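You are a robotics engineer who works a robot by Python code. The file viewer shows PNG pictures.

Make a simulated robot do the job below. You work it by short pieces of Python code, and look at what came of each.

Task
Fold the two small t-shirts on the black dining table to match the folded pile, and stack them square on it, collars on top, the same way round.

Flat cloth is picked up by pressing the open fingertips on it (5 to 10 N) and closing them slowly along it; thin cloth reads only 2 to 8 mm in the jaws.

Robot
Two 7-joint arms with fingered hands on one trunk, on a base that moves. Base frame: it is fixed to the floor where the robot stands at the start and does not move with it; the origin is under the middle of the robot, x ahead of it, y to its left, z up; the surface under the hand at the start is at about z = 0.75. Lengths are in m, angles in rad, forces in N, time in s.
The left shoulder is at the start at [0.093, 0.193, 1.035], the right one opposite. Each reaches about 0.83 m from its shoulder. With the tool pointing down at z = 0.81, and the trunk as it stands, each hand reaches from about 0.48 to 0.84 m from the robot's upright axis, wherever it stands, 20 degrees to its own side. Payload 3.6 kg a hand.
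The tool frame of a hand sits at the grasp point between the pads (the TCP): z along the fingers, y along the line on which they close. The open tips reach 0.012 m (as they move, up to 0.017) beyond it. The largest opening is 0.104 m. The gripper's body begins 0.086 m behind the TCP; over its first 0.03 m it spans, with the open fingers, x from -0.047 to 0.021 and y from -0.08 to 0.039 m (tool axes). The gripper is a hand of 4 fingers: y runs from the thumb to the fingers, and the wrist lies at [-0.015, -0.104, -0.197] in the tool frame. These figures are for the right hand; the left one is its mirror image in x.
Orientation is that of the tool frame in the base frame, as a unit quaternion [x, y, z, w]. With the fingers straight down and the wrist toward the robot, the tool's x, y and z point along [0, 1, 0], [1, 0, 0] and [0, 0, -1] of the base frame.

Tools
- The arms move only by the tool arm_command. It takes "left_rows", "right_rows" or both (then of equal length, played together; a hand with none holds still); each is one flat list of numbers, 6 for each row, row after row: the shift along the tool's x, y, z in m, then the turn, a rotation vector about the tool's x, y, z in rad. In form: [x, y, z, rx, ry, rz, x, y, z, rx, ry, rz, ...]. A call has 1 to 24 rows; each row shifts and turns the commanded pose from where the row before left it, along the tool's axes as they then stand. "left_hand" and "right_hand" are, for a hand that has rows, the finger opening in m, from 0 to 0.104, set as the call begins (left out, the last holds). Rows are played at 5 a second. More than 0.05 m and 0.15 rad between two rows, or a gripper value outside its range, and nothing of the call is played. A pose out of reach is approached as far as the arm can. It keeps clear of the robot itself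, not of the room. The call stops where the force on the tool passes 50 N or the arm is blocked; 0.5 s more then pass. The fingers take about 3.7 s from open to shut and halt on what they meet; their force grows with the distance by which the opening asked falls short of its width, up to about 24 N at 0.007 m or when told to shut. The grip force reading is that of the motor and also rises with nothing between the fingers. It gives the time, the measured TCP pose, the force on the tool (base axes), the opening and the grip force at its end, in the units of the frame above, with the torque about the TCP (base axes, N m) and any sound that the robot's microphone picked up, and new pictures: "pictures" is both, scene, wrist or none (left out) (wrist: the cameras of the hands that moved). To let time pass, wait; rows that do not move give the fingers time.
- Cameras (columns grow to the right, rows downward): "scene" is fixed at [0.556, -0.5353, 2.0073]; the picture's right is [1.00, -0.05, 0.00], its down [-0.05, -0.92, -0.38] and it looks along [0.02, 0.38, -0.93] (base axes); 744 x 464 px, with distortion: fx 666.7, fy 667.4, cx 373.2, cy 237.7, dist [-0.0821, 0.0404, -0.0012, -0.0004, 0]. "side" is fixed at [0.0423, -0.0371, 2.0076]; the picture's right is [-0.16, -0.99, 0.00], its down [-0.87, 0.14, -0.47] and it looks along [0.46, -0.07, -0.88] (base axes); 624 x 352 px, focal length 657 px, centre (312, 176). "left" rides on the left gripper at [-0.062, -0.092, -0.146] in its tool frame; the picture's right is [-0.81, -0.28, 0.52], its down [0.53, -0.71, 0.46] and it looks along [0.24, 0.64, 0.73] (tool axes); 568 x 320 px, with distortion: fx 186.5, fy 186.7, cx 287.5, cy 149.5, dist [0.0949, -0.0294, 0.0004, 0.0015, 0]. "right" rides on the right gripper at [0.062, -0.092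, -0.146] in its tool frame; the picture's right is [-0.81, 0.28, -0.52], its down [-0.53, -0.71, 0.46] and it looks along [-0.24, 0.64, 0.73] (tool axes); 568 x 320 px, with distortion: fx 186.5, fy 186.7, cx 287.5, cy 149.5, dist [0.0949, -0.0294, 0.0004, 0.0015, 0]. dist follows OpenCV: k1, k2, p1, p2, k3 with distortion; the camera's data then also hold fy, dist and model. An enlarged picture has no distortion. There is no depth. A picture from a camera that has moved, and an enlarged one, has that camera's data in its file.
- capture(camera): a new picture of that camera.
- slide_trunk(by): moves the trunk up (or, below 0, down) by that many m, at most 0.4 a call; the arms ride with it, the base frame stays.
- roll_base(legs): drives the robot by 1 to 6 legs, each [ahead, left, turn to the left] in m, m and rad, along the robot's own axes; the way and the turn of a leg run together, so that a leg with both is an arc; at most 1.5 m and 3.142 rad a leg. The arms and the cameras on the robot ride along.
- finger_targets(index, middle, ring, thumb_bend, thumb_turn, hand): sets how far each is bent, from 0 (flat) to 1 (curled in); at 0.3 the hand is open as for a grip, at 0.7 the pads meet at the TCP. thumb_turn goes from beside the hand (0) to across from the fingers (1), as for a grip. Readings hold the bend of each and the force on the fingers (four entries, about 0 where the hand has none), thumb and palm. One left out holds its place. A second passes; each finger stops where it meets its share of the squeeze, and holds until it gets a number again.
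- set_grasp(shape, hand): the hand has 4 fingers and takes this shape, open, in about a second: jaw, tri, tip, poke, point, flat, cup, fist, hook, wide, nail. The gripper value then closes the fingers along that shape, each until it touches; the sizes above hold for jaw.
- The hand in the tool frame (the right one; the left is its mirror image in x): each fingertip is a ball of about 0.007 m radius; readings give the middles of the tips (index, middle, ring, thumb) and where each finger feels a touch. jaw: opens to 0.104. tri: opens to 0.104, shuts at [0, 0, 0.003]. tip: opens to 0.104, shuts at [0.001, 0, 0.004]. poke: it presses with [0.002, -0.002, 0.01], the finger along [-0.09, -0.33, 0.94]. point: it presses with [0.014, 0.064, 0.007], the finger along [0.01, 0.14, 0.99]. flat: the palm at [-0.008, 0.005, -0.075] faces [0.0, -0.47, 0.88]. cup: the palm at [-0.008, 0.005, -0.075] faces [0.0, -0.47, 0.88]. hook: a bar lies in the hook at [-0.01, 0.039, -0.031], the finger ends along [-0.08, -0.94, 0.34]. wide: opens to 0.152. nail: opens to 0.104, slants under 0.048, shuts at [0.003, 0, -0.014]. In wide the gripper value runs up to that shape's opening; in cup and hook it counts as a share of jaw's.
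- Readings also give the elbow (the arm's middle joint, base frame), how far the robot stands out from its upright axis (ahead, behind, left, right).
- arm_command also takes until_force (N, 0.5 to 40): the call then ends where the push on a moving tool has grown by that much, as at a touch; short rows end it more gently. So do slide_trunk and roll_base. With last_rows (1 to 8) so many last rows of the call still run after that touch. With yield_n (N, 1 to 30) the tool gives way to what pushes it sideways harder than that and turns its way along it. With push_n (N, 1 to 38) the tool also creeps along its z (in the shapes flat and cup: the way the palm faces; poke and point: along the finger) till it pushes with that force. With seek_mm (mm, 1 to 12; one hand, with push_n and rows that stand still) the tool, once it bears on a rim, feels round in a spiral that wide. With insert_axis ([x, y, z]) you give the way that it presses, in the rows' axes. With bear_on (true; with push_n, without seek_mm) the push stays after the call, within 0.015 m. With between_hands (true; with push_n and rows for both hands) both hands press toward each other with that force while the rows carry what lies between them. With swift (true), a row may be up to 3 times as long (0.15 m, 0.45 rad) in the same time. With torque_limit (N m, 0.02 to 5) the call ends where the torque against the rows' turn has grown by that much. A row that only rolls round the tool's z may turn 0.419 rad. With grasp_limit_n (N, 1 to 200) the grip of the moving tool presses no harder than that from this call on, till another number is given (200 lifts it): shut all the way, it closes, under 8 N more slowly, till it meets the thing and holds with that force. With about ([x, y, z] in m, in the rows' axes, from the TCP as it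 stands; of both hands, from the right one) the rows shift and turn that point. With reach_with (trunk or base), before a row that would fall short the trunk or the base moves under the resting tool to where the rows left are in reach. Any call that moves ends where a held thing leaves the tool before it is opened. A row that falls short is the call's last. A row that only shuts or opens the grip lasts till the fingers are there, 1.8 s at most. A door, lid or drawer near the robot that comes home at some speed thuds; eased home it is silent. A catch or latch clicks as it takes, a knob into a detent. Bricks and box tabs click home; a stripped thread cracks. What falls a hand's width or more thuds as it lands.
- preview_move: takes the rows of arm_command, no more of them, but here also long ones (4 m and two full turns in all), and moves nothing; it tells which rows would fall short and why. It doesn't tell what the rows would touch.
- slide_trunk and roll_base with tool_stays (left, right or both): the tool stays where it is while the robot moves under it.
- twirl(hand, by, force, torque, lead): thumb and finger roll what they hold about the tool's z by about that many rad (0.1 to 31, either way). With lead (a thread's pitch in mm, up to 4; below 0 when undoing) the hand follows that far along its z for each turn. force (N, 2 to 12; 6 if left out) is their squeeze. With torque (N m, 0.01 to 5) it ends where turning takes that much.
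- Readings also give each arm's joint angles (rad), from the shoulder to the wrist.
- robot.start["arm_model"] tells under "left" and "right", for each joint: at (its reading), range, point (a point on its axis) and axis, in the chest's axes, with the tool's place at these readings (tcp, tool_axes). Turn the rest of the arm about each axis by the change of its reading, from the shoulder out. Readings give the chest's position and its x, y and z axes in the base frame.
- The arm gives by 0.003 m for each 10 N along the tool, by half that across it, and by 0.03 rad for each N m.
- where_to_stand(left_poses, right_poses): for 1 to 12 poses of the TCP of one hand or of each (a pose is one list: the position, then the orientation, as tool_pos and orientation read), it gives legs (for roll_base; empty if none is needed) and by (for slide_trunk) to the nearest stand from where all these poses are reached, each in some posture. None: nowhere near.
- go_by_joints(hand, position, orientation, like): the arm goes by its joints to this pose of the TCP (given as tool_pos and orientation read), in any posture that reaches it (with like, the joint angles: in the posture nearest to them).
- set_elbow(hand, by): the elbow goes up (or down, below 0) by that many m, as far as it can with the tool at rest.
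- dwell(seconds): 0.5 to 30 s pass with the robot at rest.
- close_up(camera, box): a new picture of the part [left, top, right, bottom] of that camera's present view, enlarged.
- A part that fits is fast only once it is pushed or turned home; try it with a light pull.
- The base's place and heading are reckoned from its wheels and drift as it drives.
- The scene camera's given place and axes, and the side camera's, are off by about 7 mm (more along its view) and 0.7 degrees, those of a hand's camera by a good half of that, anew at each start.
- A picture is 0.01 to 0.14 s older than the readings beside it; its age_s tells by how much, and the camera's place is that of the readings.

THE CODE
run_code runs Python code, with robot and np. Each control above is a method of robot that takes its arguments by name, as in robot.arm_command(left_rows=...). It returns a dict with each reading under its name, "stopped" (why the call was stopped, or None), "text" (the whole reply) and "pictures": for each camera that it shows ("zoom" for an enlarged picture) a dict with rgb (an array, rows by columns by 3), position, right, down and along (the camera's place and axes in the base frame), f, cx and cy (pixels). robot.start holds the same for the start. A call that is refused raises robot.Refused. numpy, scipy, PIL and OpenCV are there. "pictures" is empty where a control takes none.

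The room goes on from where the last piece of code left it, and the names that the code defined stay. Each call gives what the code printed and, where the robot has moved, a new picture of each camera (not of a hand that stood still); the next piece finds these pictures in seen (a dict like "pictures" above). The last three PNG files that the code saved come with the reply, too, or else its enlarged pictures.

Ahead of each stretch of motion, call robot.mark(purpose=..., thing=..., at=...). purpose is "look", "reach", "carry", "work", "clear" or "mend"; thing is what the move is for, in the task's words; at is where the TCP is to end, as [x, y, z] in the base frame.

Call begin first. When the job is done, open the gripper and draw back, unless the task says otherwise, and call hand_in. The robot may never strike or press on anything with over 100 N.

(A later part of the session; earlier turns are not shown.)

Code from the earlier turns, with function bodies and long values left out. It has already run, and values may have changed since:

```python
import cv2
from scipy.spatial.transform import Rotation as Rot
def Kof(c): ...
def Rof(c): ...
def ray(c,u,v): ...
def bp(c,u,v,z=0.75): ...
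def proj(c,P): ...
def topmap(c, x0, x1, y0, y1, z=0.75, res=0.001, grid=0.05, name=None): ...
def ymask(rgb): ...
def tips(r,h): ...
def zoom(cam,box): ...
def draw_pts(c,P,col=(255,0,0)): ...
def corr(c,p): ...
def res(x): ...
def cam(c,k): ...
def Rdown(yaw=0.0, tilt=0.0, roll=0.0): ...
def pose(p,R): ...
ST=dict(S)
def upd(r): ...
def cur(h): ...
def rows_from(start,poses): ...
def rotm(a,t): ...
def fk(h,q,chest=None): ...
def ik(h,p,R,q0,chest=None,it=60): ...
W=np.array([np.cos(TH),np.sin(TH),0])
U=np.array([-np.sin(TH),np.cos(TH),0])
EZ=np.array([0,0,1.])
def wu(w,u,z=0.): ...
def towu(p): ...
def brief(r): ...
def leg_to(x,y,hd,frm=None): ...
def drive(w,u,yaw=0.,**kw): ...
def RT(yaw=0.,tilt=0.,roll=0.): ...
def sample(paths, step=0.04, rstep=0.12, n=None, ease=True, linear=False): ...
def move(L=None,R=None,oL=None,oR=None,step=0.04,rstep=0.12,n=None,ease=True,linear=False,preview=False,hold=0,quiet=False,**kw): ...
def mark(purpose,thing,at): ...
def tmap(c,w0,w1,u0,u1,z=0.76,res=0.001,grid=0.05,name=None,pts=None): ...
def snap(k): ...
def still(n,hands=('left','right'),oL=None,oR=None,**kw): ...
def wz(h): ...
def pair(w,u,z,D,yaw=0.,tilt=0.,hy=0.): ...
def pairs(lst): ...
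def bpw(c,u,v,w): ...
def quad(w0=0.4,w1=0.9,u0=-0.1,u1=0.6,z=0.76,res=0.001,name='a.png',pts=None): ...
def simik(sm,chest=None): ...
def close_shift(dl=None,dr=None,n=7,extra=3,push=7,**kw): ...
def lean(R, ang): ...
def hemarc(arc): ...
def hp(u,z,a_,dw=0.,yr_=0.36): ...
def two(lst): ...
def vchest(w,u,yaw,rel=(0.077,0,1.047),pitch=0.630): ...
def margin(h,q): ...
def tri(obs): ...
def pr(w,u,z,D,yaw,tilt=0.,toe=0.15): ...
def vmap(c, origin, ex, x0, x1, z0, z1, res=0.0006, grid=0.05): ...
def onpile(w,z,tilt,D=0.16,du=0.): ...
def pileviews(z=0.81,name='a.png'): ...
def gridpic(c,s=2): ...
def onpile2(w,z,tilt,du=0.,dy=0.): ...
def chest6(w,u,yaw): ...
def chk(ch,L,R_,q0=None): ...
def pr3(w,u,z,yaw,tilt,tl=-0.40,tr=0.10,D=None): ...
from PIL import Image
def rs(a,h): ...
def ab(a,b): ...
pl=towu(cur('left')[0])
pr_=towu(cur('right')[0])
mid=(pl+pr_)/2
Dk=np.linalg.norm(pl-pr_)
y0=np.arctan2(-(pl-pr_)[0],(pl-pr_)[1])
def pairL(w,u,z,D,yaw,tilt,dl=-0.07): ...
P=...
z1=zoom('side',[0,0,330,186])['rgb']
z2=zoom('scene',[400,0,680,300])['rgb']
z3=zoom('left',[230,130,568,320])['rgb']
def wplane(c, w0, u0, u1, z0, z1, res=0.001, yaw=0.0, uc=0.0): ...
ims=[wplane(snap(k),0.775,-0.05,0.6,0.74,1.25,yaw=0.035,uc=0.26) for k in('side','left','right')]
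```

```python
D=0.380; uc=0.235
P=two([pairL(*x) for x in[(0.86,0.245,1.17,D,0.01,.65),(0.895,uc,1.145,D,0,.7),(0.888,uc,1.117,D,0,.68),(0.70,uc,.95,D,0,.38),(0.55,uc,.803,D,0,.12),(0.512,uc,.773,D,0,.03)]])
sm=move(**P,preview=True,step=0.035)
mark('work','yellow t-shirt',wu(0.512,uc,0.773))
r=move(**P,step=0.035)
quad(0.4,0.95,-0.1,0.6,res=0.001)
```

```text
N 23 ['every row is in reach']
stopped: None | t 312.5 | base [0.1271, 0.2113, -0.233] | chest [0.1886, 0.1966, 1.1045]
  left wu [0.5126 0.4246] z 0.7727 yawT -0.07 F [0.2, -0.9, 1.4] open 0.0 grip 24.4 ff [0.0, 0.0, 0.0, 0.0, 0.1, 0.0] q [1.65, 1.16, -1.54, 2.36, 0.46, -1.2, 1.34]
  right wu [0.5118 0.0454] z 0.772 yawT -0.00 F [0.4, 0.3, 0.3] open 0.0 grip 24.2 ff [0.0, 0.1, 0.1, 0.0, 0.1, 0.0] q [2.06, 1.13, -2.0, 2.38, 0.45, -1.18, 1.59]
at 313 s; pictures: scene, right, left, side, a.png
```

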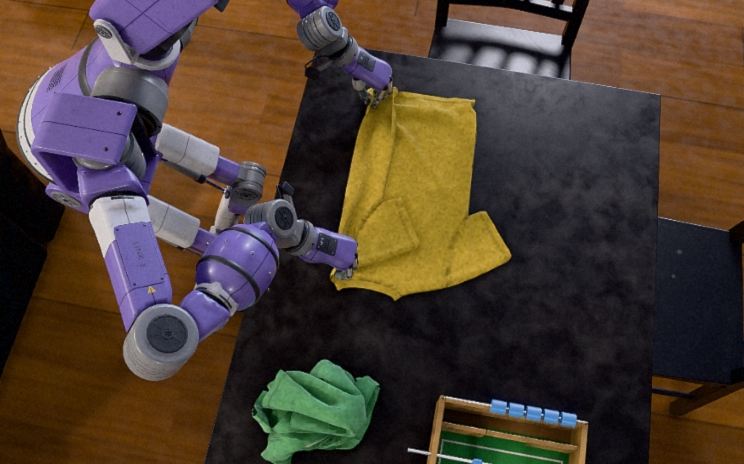

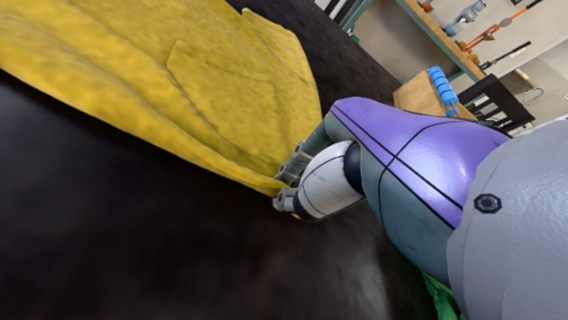

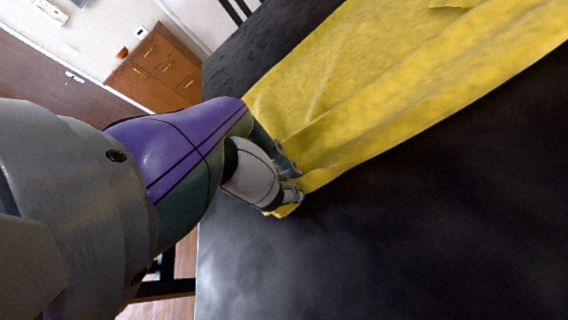

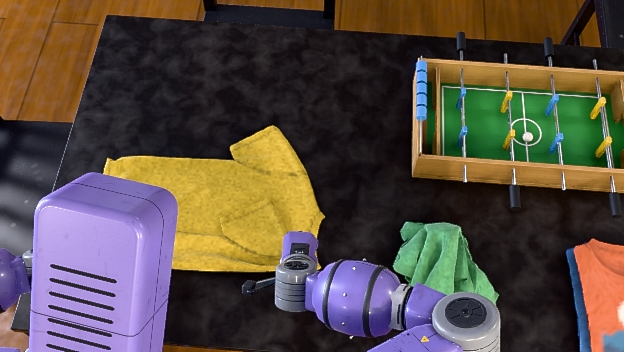

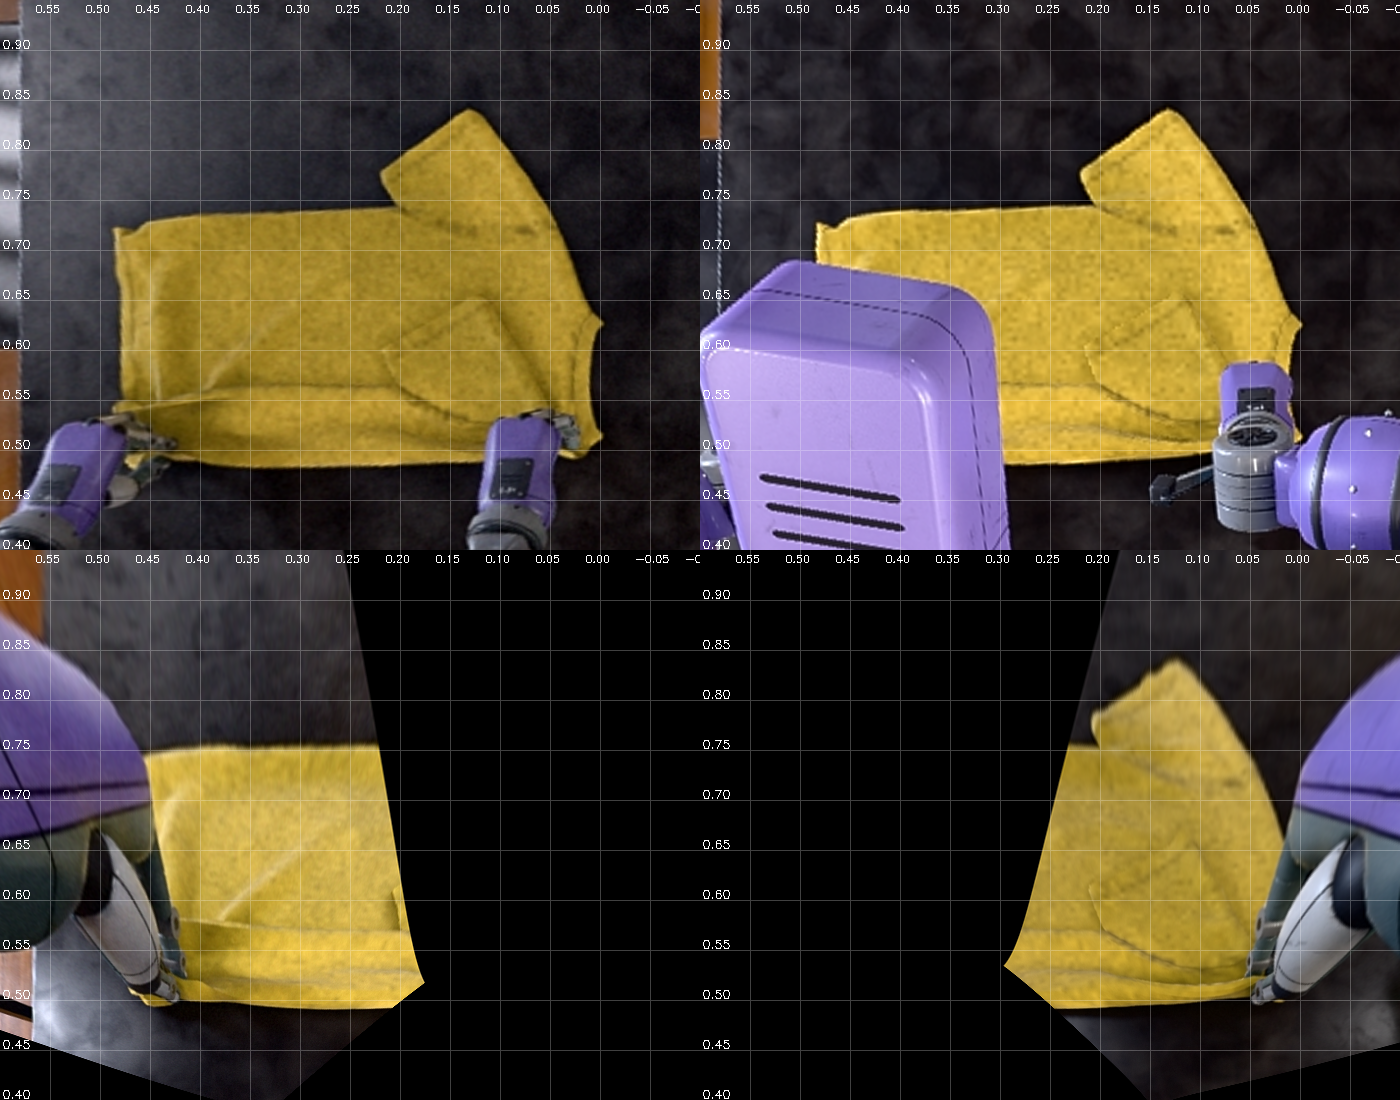

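```python
mark('clear','yellow t-shirt',wu(0.50,uc,0.86))
r=move(**two([pairL(0.492,uc,0.772,D,0,0.0)]),oL=0.04,oR=0.04,n=7,ease=False,quiet=True)
r=move(L=[(wu(0.492,0.425,0.82),RT(-0.07)),(wu(0.58,0.47,0.86),RT(-0.05,0.1))],R=[(wu(0.492,0.045,0.82),RT(0)),(wu(0.60,0.0,0.87),RT(0,0.1))])
quad(0.4,0.95,-0.1,0.6,res=0.001)
```

```text
stopped: None | t 316.1 | base [0.1271, 0.2112, -0.233] | chest [0.1886, 0.1966, 1.1047]
  left wu [0.581  0.4693] z 0.8598 yawT -0.06 F [-0.2, -1.0, 0.1] open 0.0409 grip 0.0 ff [0.0, 0.1, 0.0, 0.1, 0.0, 0.1] q [1.81, 1.23, -1.36, 2.23, 0.78, -1.14, 1.08]
  right wu [ 6.01e-01 -2.00e-04] z 0.8701 yawT 0.01 F [0.0, 0.2, 0.5] open 0.0392 grip 0.0 ff [0.0, 0.0, 0.0, 0.0, 0.0, 0.0] q [2.28, 1.2, -1.86, 2.17, 0.82, -1.06, 1.22]
at 316 s; pictures: scene, right, left, side, a.png
```

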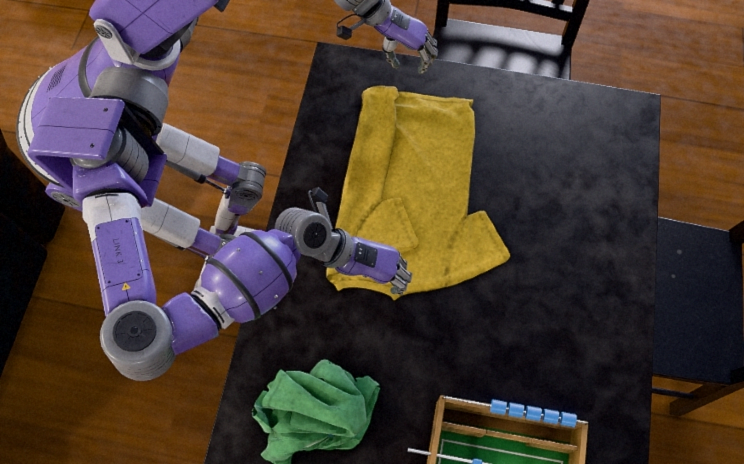

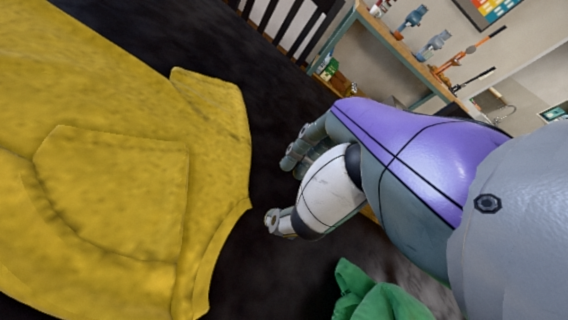

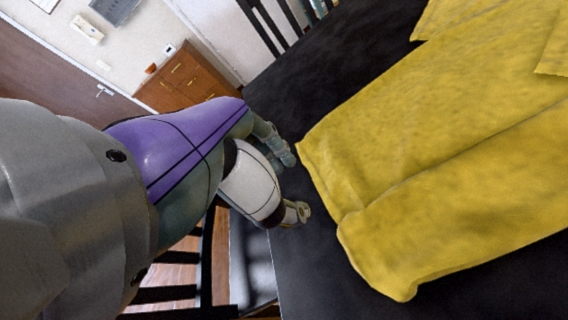

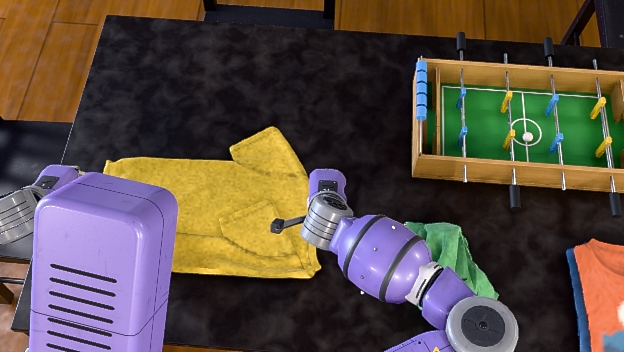

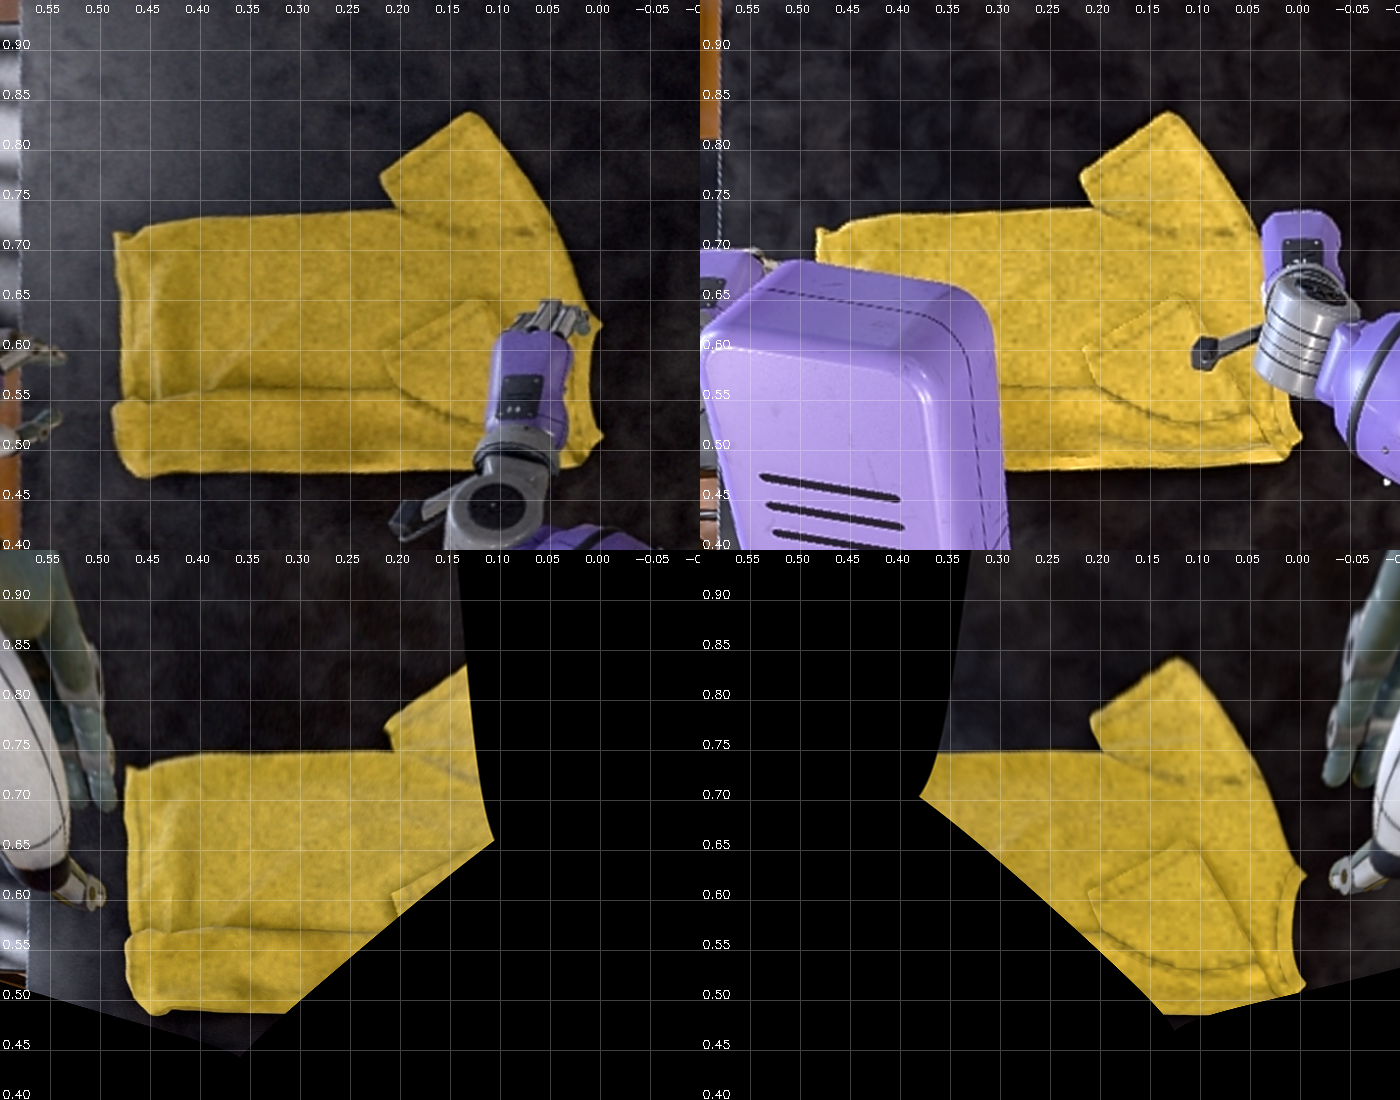

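```python
pS=np.array([0.802,0.128]); pH=np.array([0.715,0.436])
mark('reach','yellow t-shirt',wu(*pS,0.765))
r=move(L=[(wu(0.69,0.445,0.83),RT(0,0.05)),(wu(*pH,0.777),RT(0))],R=[(wu(0.76,0.10,0.84),RT(0,0.05)),(wu(*pS,0.775),RT(0))],oL=0.030,oR=0.04,quiet=True)
still(6,push_n=7)
def tipsw(h): return [np.r_[towu(t),t[2]].round(3).tolist() for t in tips(ST,h)]
print(tipsw('left'),tipsw('right'))
Image.fromarray(np.hstack([rs(wz('left'),500),rs(wz('right'),500)])).save('a.png')
```

```text
stopped: None | t 319.7 | base [0.127, 0.2113, -0.233] | chest [0.1874, 0.1969, 1.1061]
  left wu [0.7149 0.4365] z 0.7631 yawT 0.00 F [-0.8, -0.1, 5.1] open 0.0311 grip 0.1 ff [0.0, 0.0, 0.0, 0.0, 0.0, 0.1] q [1.77, 0.75, -1.43, 1.5, 0.79, -0.98, 0.94]
  right wu [0.8021 0.1281] z 0.7639 yawT -0.00 F [0.1, 0.4, 6.6] open 0.0406 grip 0.0 ff [0.0, 0.1, 0.0, 0.0, 0.0, 0.0] q [1.99, 0.31, -1.79, 0.92, 1.1, -0.79, 0.9]
[[0.737, 0.431, 0.759], [0.737, 0.447, 0.759], [0.737, 0.465, 0.763], [0.692, 0.437, 0.76]] [[0.829, 0.135, 0.76], [0.829, 0.118, 0.762], [0.83, 0.101, 0.764], [0.775, 0.128, 0.761]]
at 320 s; pictures: scene, right, left, side, a.png
```

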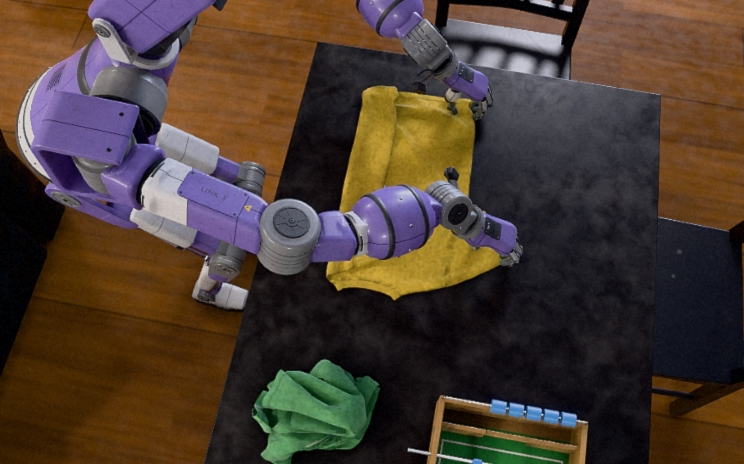

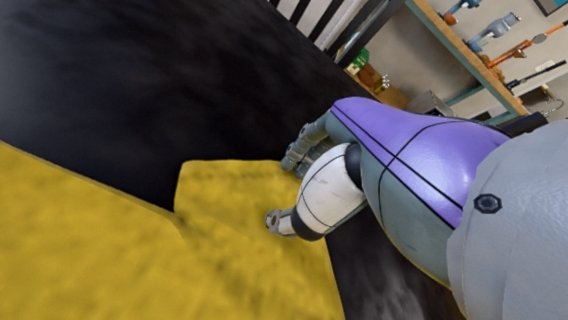

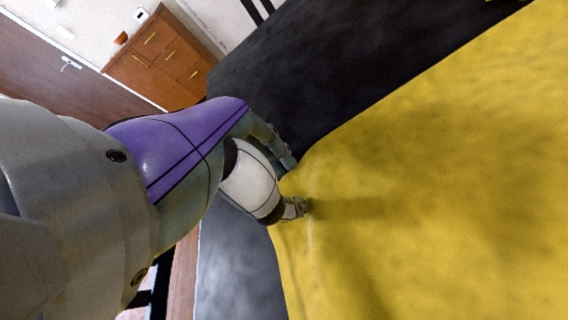

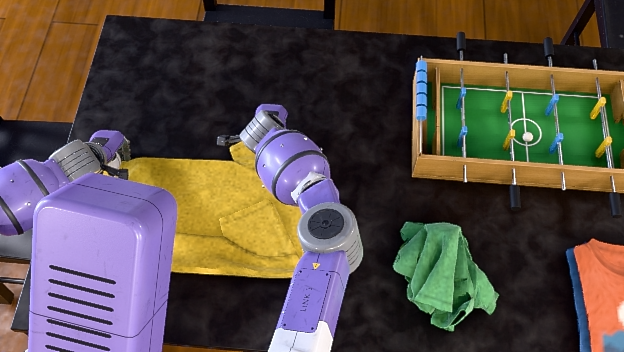

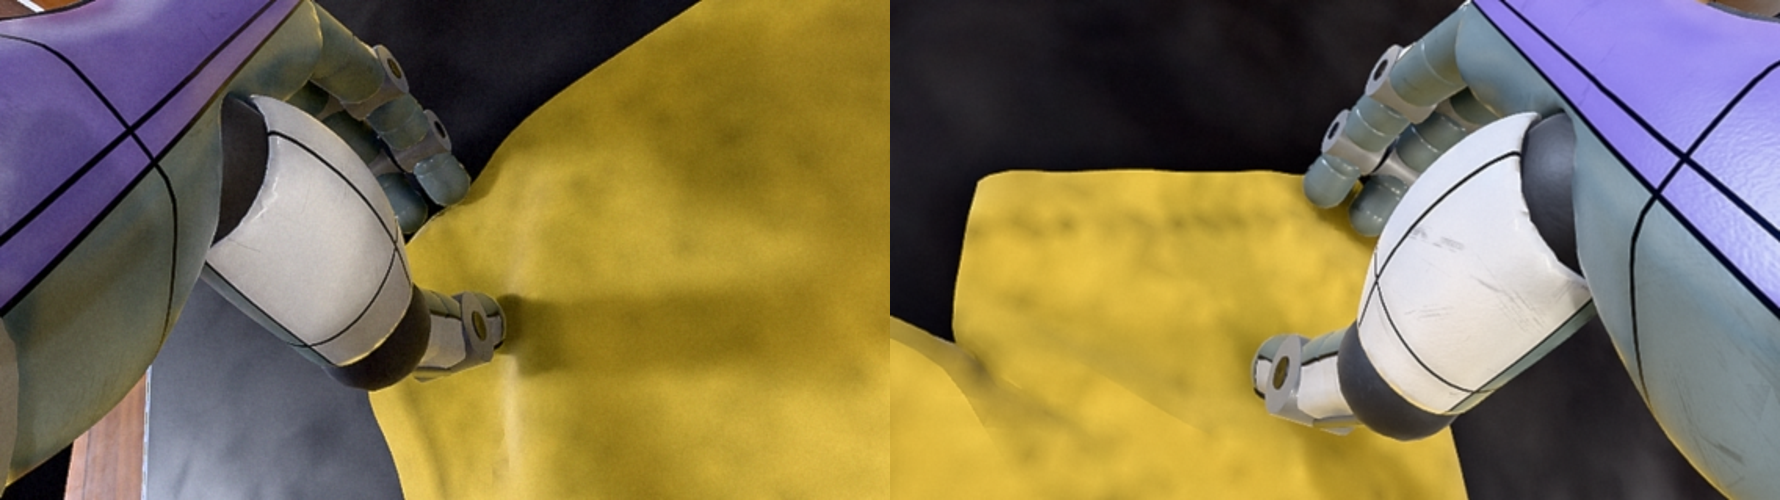

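```python
close_shift(-0.015,-0.019,n=7)
Image.fromarray(np.hstack([rs(wz('left'),500),rs(wz('right'),500)])).save('a.png')
quad(0.4,0.95,-0.1,0.6,res=0.001,name='b.png')
```

```text
stopped: None | t 322.2 | base [0.127, 0.2113, -0.231] | chest [0.1873, 0.197, 1.106]
  left wu [0.7006 0.436 ] z 0.7633 yawT 0.01 F [-1.1, -0.2, 7.4] open 0.0 grip 23.9 ff [0.0, 0.0, 0.0, 0.0, 0.0, 0.0] q [1.75, 0.79, -1.43, 1.57, 0.76, -1.0, 0.98]
  right wu [0.783  0.1294] z 0.7643 yawT 0.00 F [0.4, 1.7, 4.8] open 0.0 grip 24.1 ff [0.0, 0.0, 0.1, 0.1, 0.0, 0.1] q [2.0, 0.38, -1.8, 1.07, 1.02, -0.83, 1.01]
left [[-0.0069, 0.0029, 0.0035], [0.0121, -0.0006, 0.0041], [0.028, 0.0002, 0.0003], [0.0003, -0.0089, 0.0038]]
right [[0.0064, 0.0028, 0.0041], [-0.0134, 0.003, 0.004], [-0.0272, 0.0002, -0.0003], [-0.0016, -0.0082, 0.0038]]
at 323 s; pictures: scene, right, left, side, a.png, b.png
```

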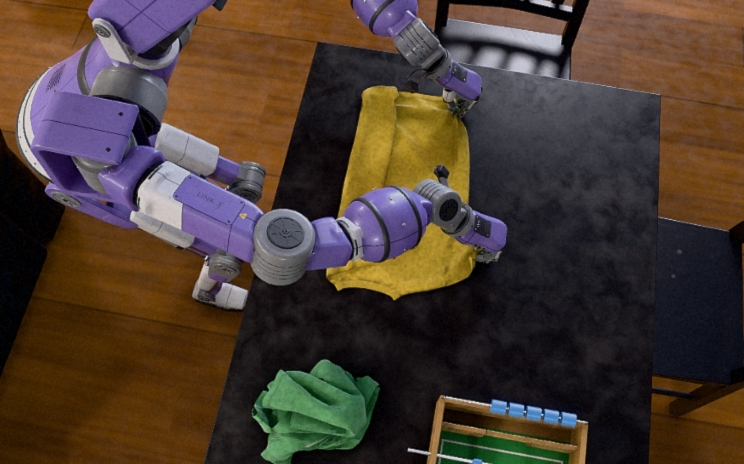

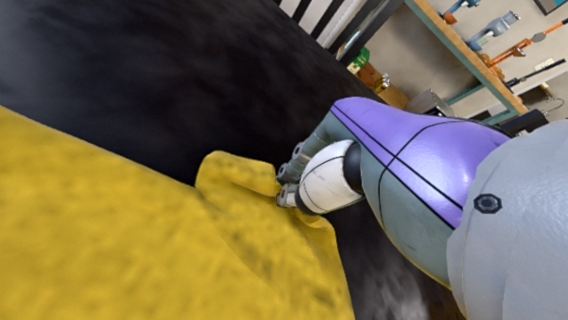

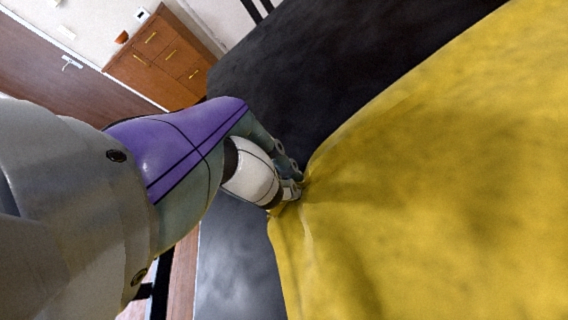

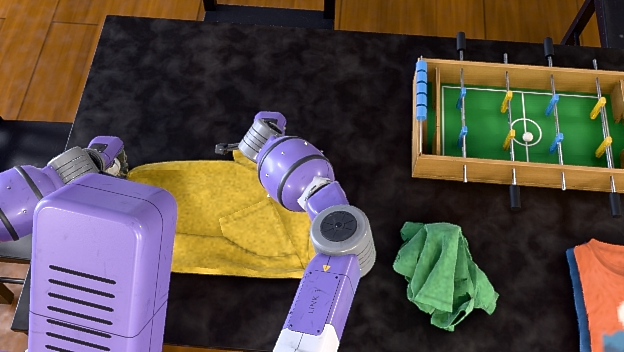

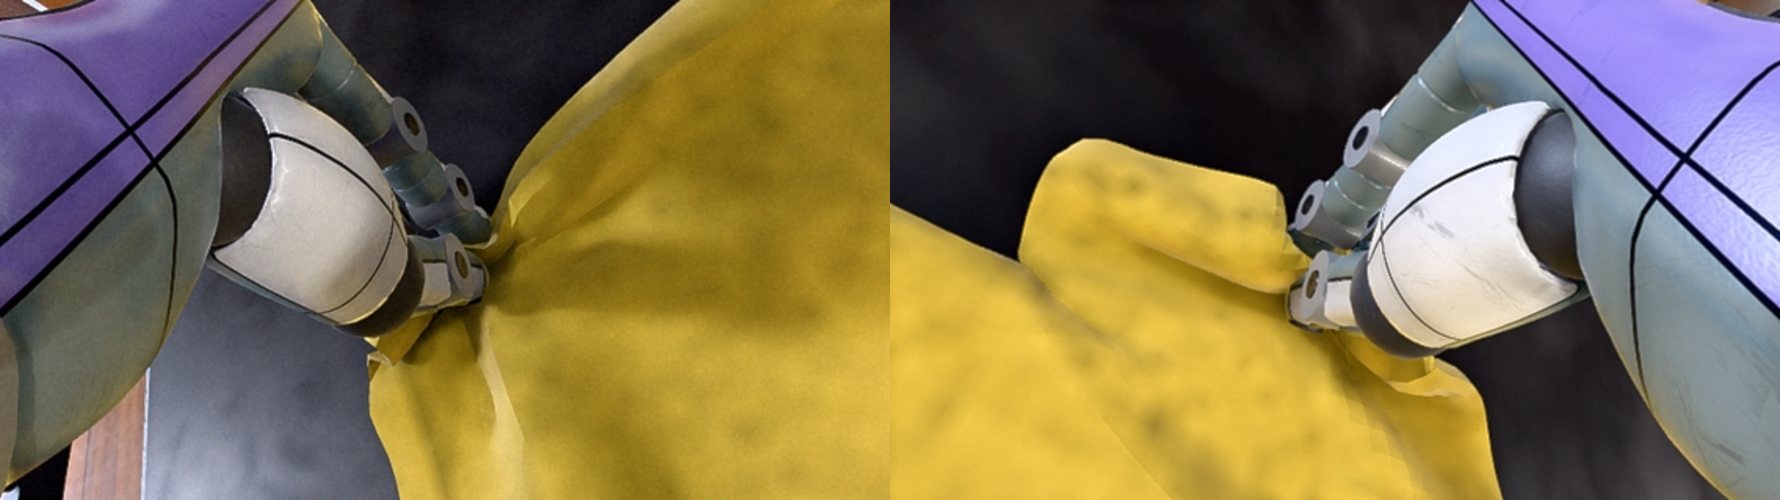

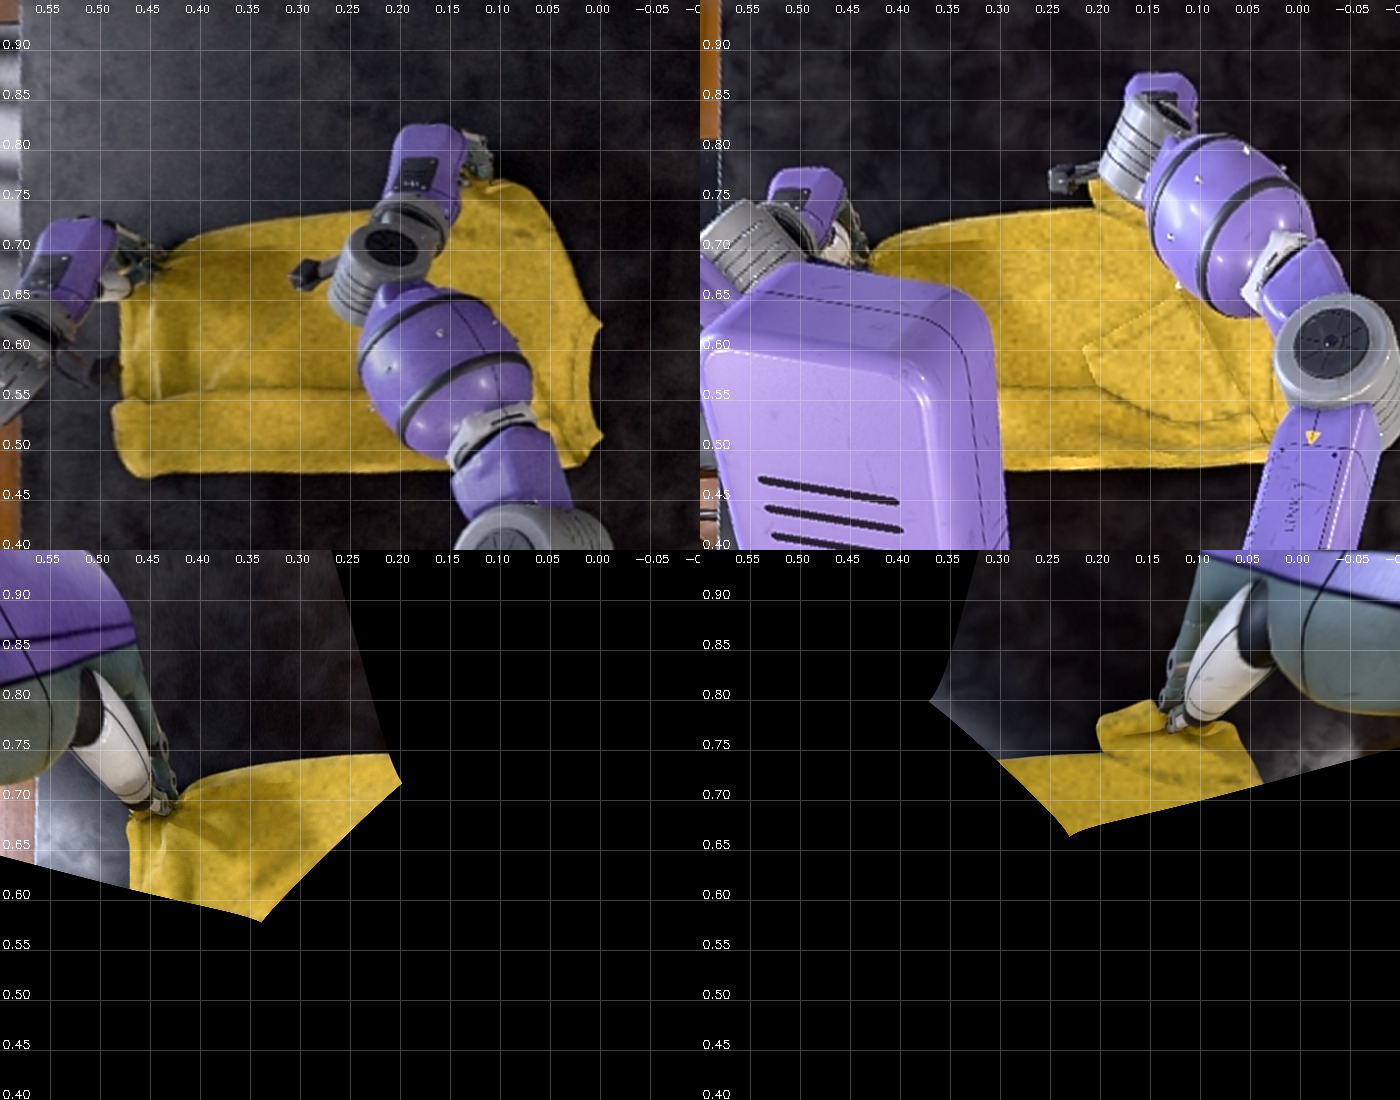

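```python
mark('work','yellow t-shirt',wu(0.57,0.13,0.785))
L=[(wu(w_,0.435,z_),RT(0,t_)) for w_,z_,t_ in((0.697,0.785,0.0),(0.682,0.805,0.05),(0.665,0.808,0.12),(0.648,0.798,0.2),(0.642,0.782,0.25))]
R_=[(wu(w_,0.131,z_),RT(0,t_)) for w_,z_,t_ in((0.775,0.80,0.0),(0.735,0.855,0.05),(0.67,0.87,0.12),(0.60,0.835,0.2),(0.566,0.786,0.25))]
move(L=L,R=R_,preview=True)
r=move(L=L,R=R_,step=0.028)
quad(0.4,0.85,-0.1,0.6,res=0.001,z=0.765)
```

```text
N 9 ['every row is in reach']
stopped: None | t 326.1 | base [0.1271, 0.2113, -0.233] | chest [0.1886, 0.1966, 1.1042]
  left wu [0.6414 0.4352] z 0.7781 yawT -0.00 F [-0.3, -1.0, 0.3] open 0.0 grip 24.6 ff [0.0, 0.0, 0.0, 0.0, 0.1, 0.0] q [1.6, 0.99, -1.4, 2.0, 0.31, -1.05, 1.31]
  right wu [0.5658 0.1313] z 0.783 yawT -0.01 F [0.3, 0.5, 0.1] open 0.0 grip 24.2 ff [0.0, 0.0, 0.0, 0.0, 0.0, 0.1] q [1.98, 0.78, -1.95, 2.26, 0.24, -1.4, 1.81]
at 326 s; pictures: scene, right, left, side, a.png
```

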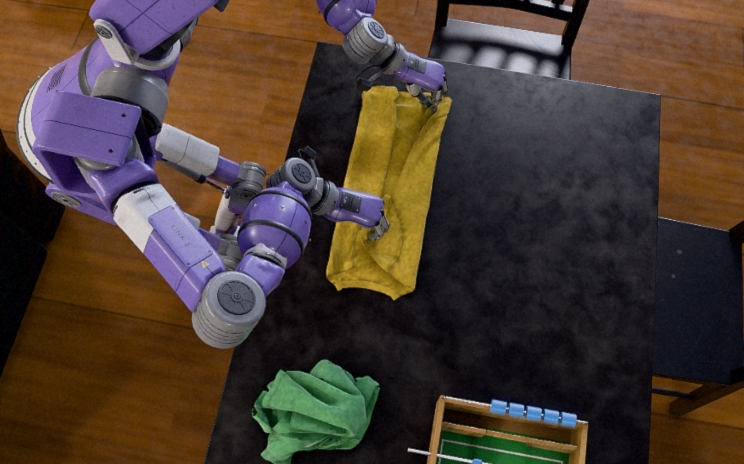

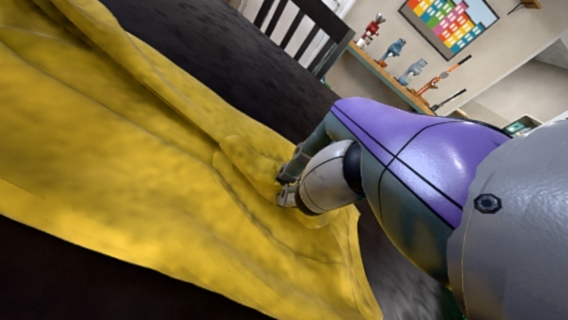

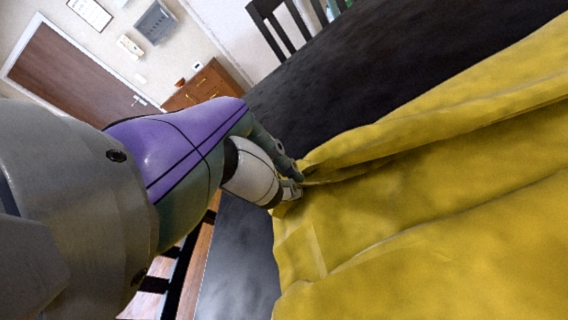

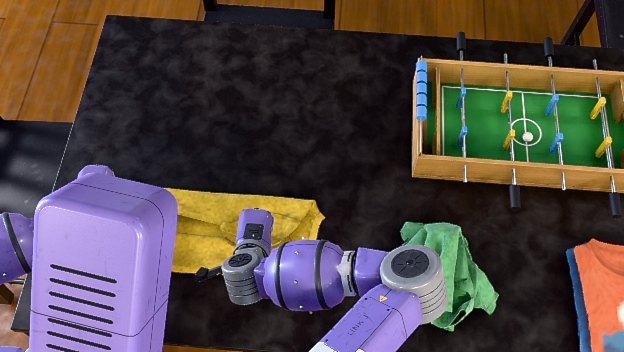

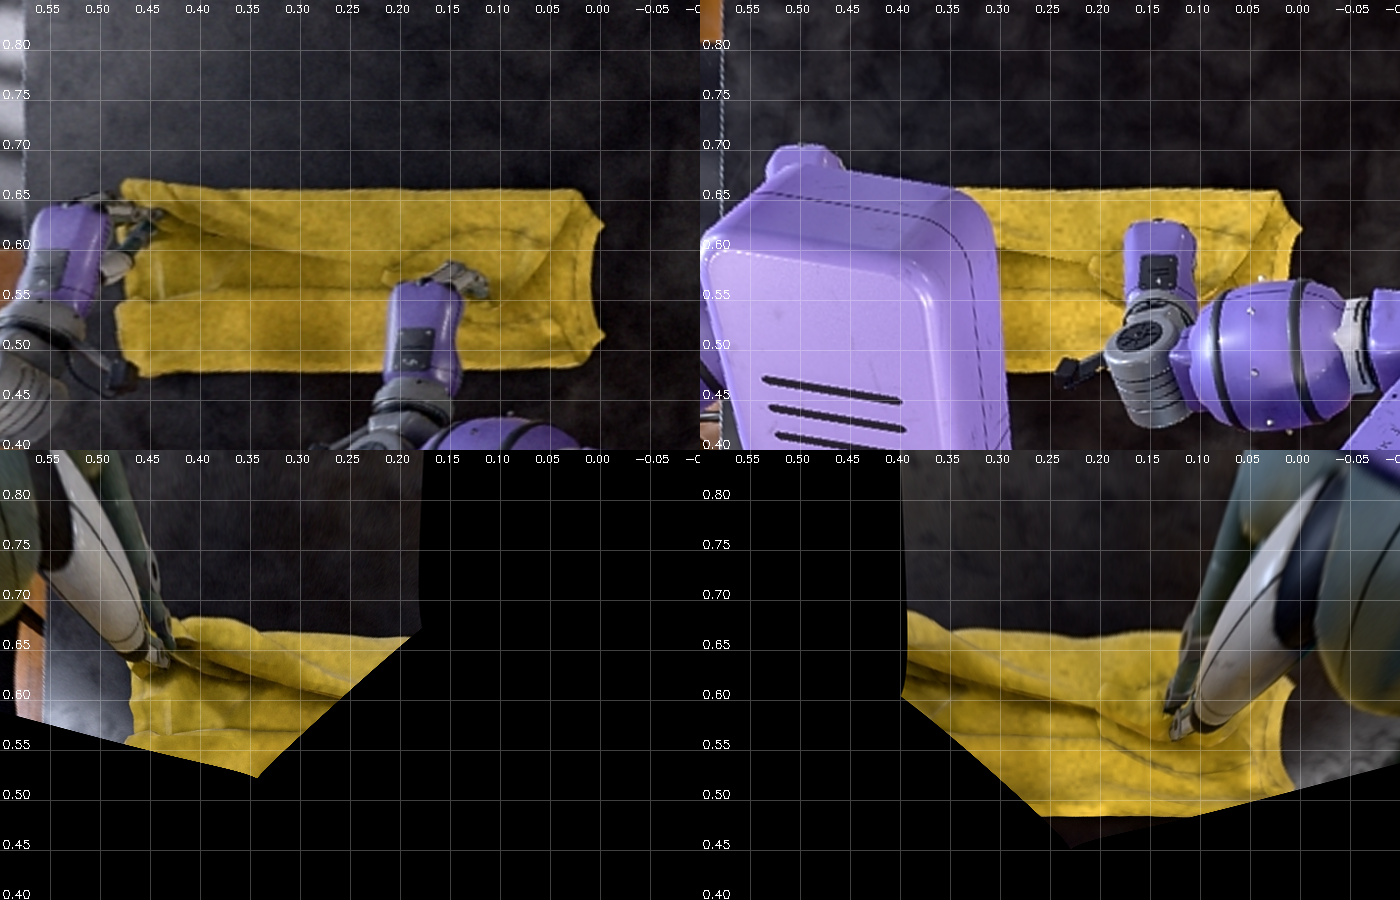

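```python
r=move(L=[(wu(0.612,0.435,0.779),RT(0,0.15))],R=[(wu(0.568,0.131,0.782),RT(0,0.15))],n=3,quiet=True)
r=move(L=[(wu(0.575,0.435,0.779),RT(0,-0.1))],R=[(wu(0.518,0.131,0.781),RT(0,-0.1))],oL=0.03,oR=0.035,n=7,ease=False,quiet=True)
mark('clear','yellow t-shirt',wu(0.55,0.13,0.86))
r=move(L=[(wu(0.565,0.437,0.82),RT(0,-0.05)),(wu(0.55,0.50,0.86),RT(-0.3,0.0))],R=[(wu(0.515,0.131,0.83),RT(0,-0.05)),(wu(0.60,0.17,0.88),RT(0.25,0.05))])
quad(0.4,0.8,-0.1,0.6,res=0.001,z=0.763)
```

```text
stopped: None | t 331.1 | base [0.1271, 0.2112, -0.233] | chest [0.1889, 0.1966, 1.1029]
  left wu [0.5499 0.5001] z 0.8599 yawT -0.29 F [0.2, -0.1, 0.2] open 0.029 grip 0.0 ff [0.0, 0.0, 0.0, 0.0, 0.0, 0.1] q [1.79, 1.38, -1.3, 2.19, 1.12, -0.99, 0.61]
  right wu [0.6003 0.1698] z 0.8804 yawT 0.25 F [0.3, 0.3, 0.1] open 0.0347 grip 0.1 ff [0.1, 0.0, 0.0, 0.0, 0.0, 0.0] q [2.27, 0.74, -1.78, 2.1, 0.91, -1.15, 1.29]
at 331 s; pictures: scene, right, left, side, a.png
```

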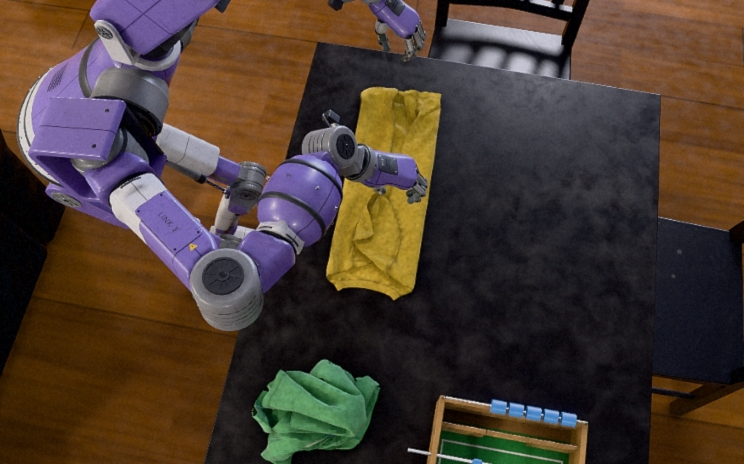

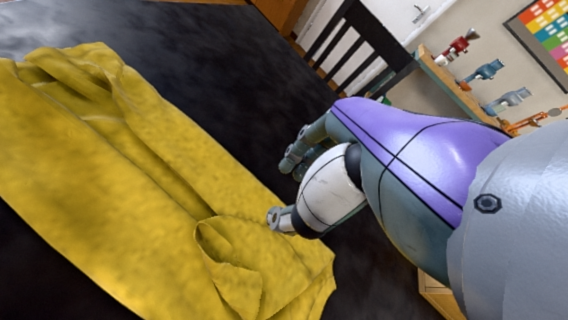

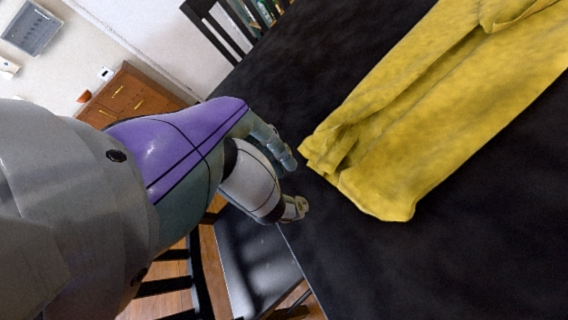

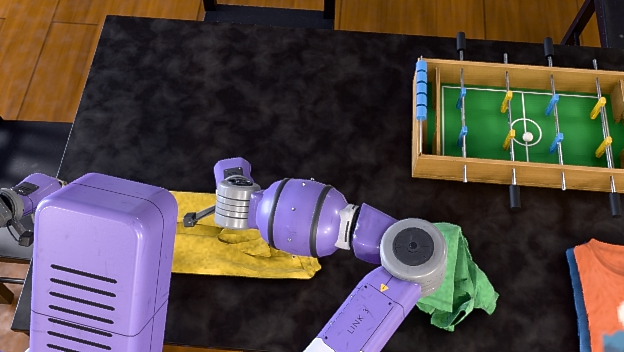

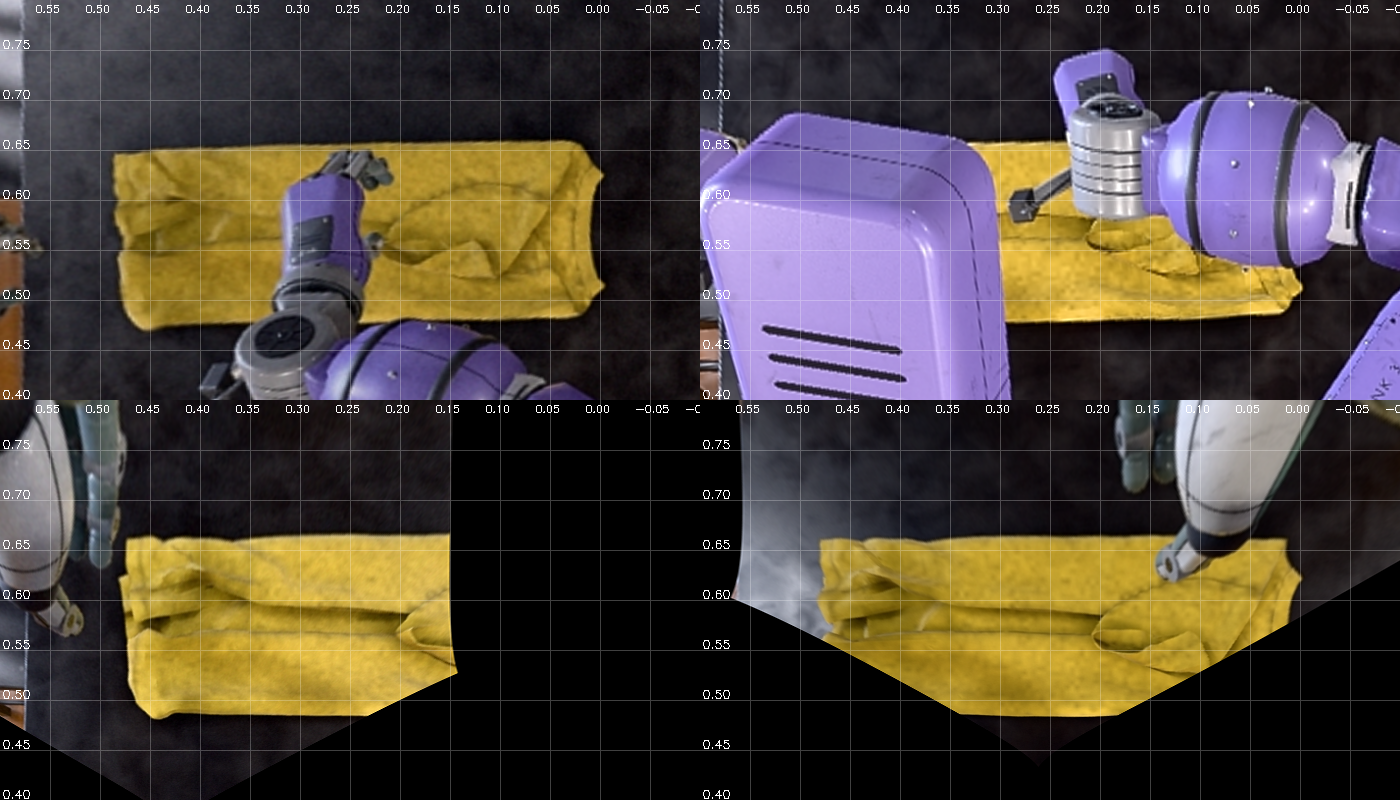

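```python
z1=zoom('left',[280,105,440,230])['rgb']; z2=zoom('right',[0,25,160,145])['rgb']
Image.fromarray(np.hstack([rs(z1,520),rs(z2,520)])).save('a.png')
def RL(y,lean_):  # hand with yaw y, leaning its fingers toward +u by lean_
    return Rot.from_rotvec(W*lean_).as_matrix()@RT(y)
print(RL(0,0.3)[:,2]@U)
ch=chest6(0.07,0.235,0.0)
for yl,yr in((-1.57,1.57),(-1.35,1.35),(-1.15,1.15)):
    L=[(wu(0.51,u_,z_),RL(yl,l_)) for u_,z_,l_ in((0.458,0.765,0),(0.38,0.91,0),(0.235,0.98,0.1),(0.10,0.92,0.25),(0.03,0.79,0.35),(-0.01,0.79,0.0))]
    R_=[(wu(0.637,u_,z_),RL(yr,l_)) for u_,z_,l_ in((0.458,0.765,0),(0.38,0.91,0),(0.235,0.98,0.1),(0.10,0.92,0.25),(0.03,0.79,0.35),(-0.01,0.79,0.0))]
    print(yl,chk(ch,L,R_))
```

```text
0.29552020666133955
-1.57 ['left 0.70 0.53 0.62 0.51 0.21 0.31', 'right X0.004 0.43 0.63 0.58 0.52 0.58']
-1.35 ['left 0.61 0.43 0.53 0.53 0.23 0.34', 'right 0.18 0.49 0.73 0.71 0.66 0.68']
-1.15 ['left 0.53 0.35 0.45 0.52 0.23 0.34', 'right 0.23 0.52 0.79 0.84 0.82 0.79']
at 331 s; pictures: a.png
```

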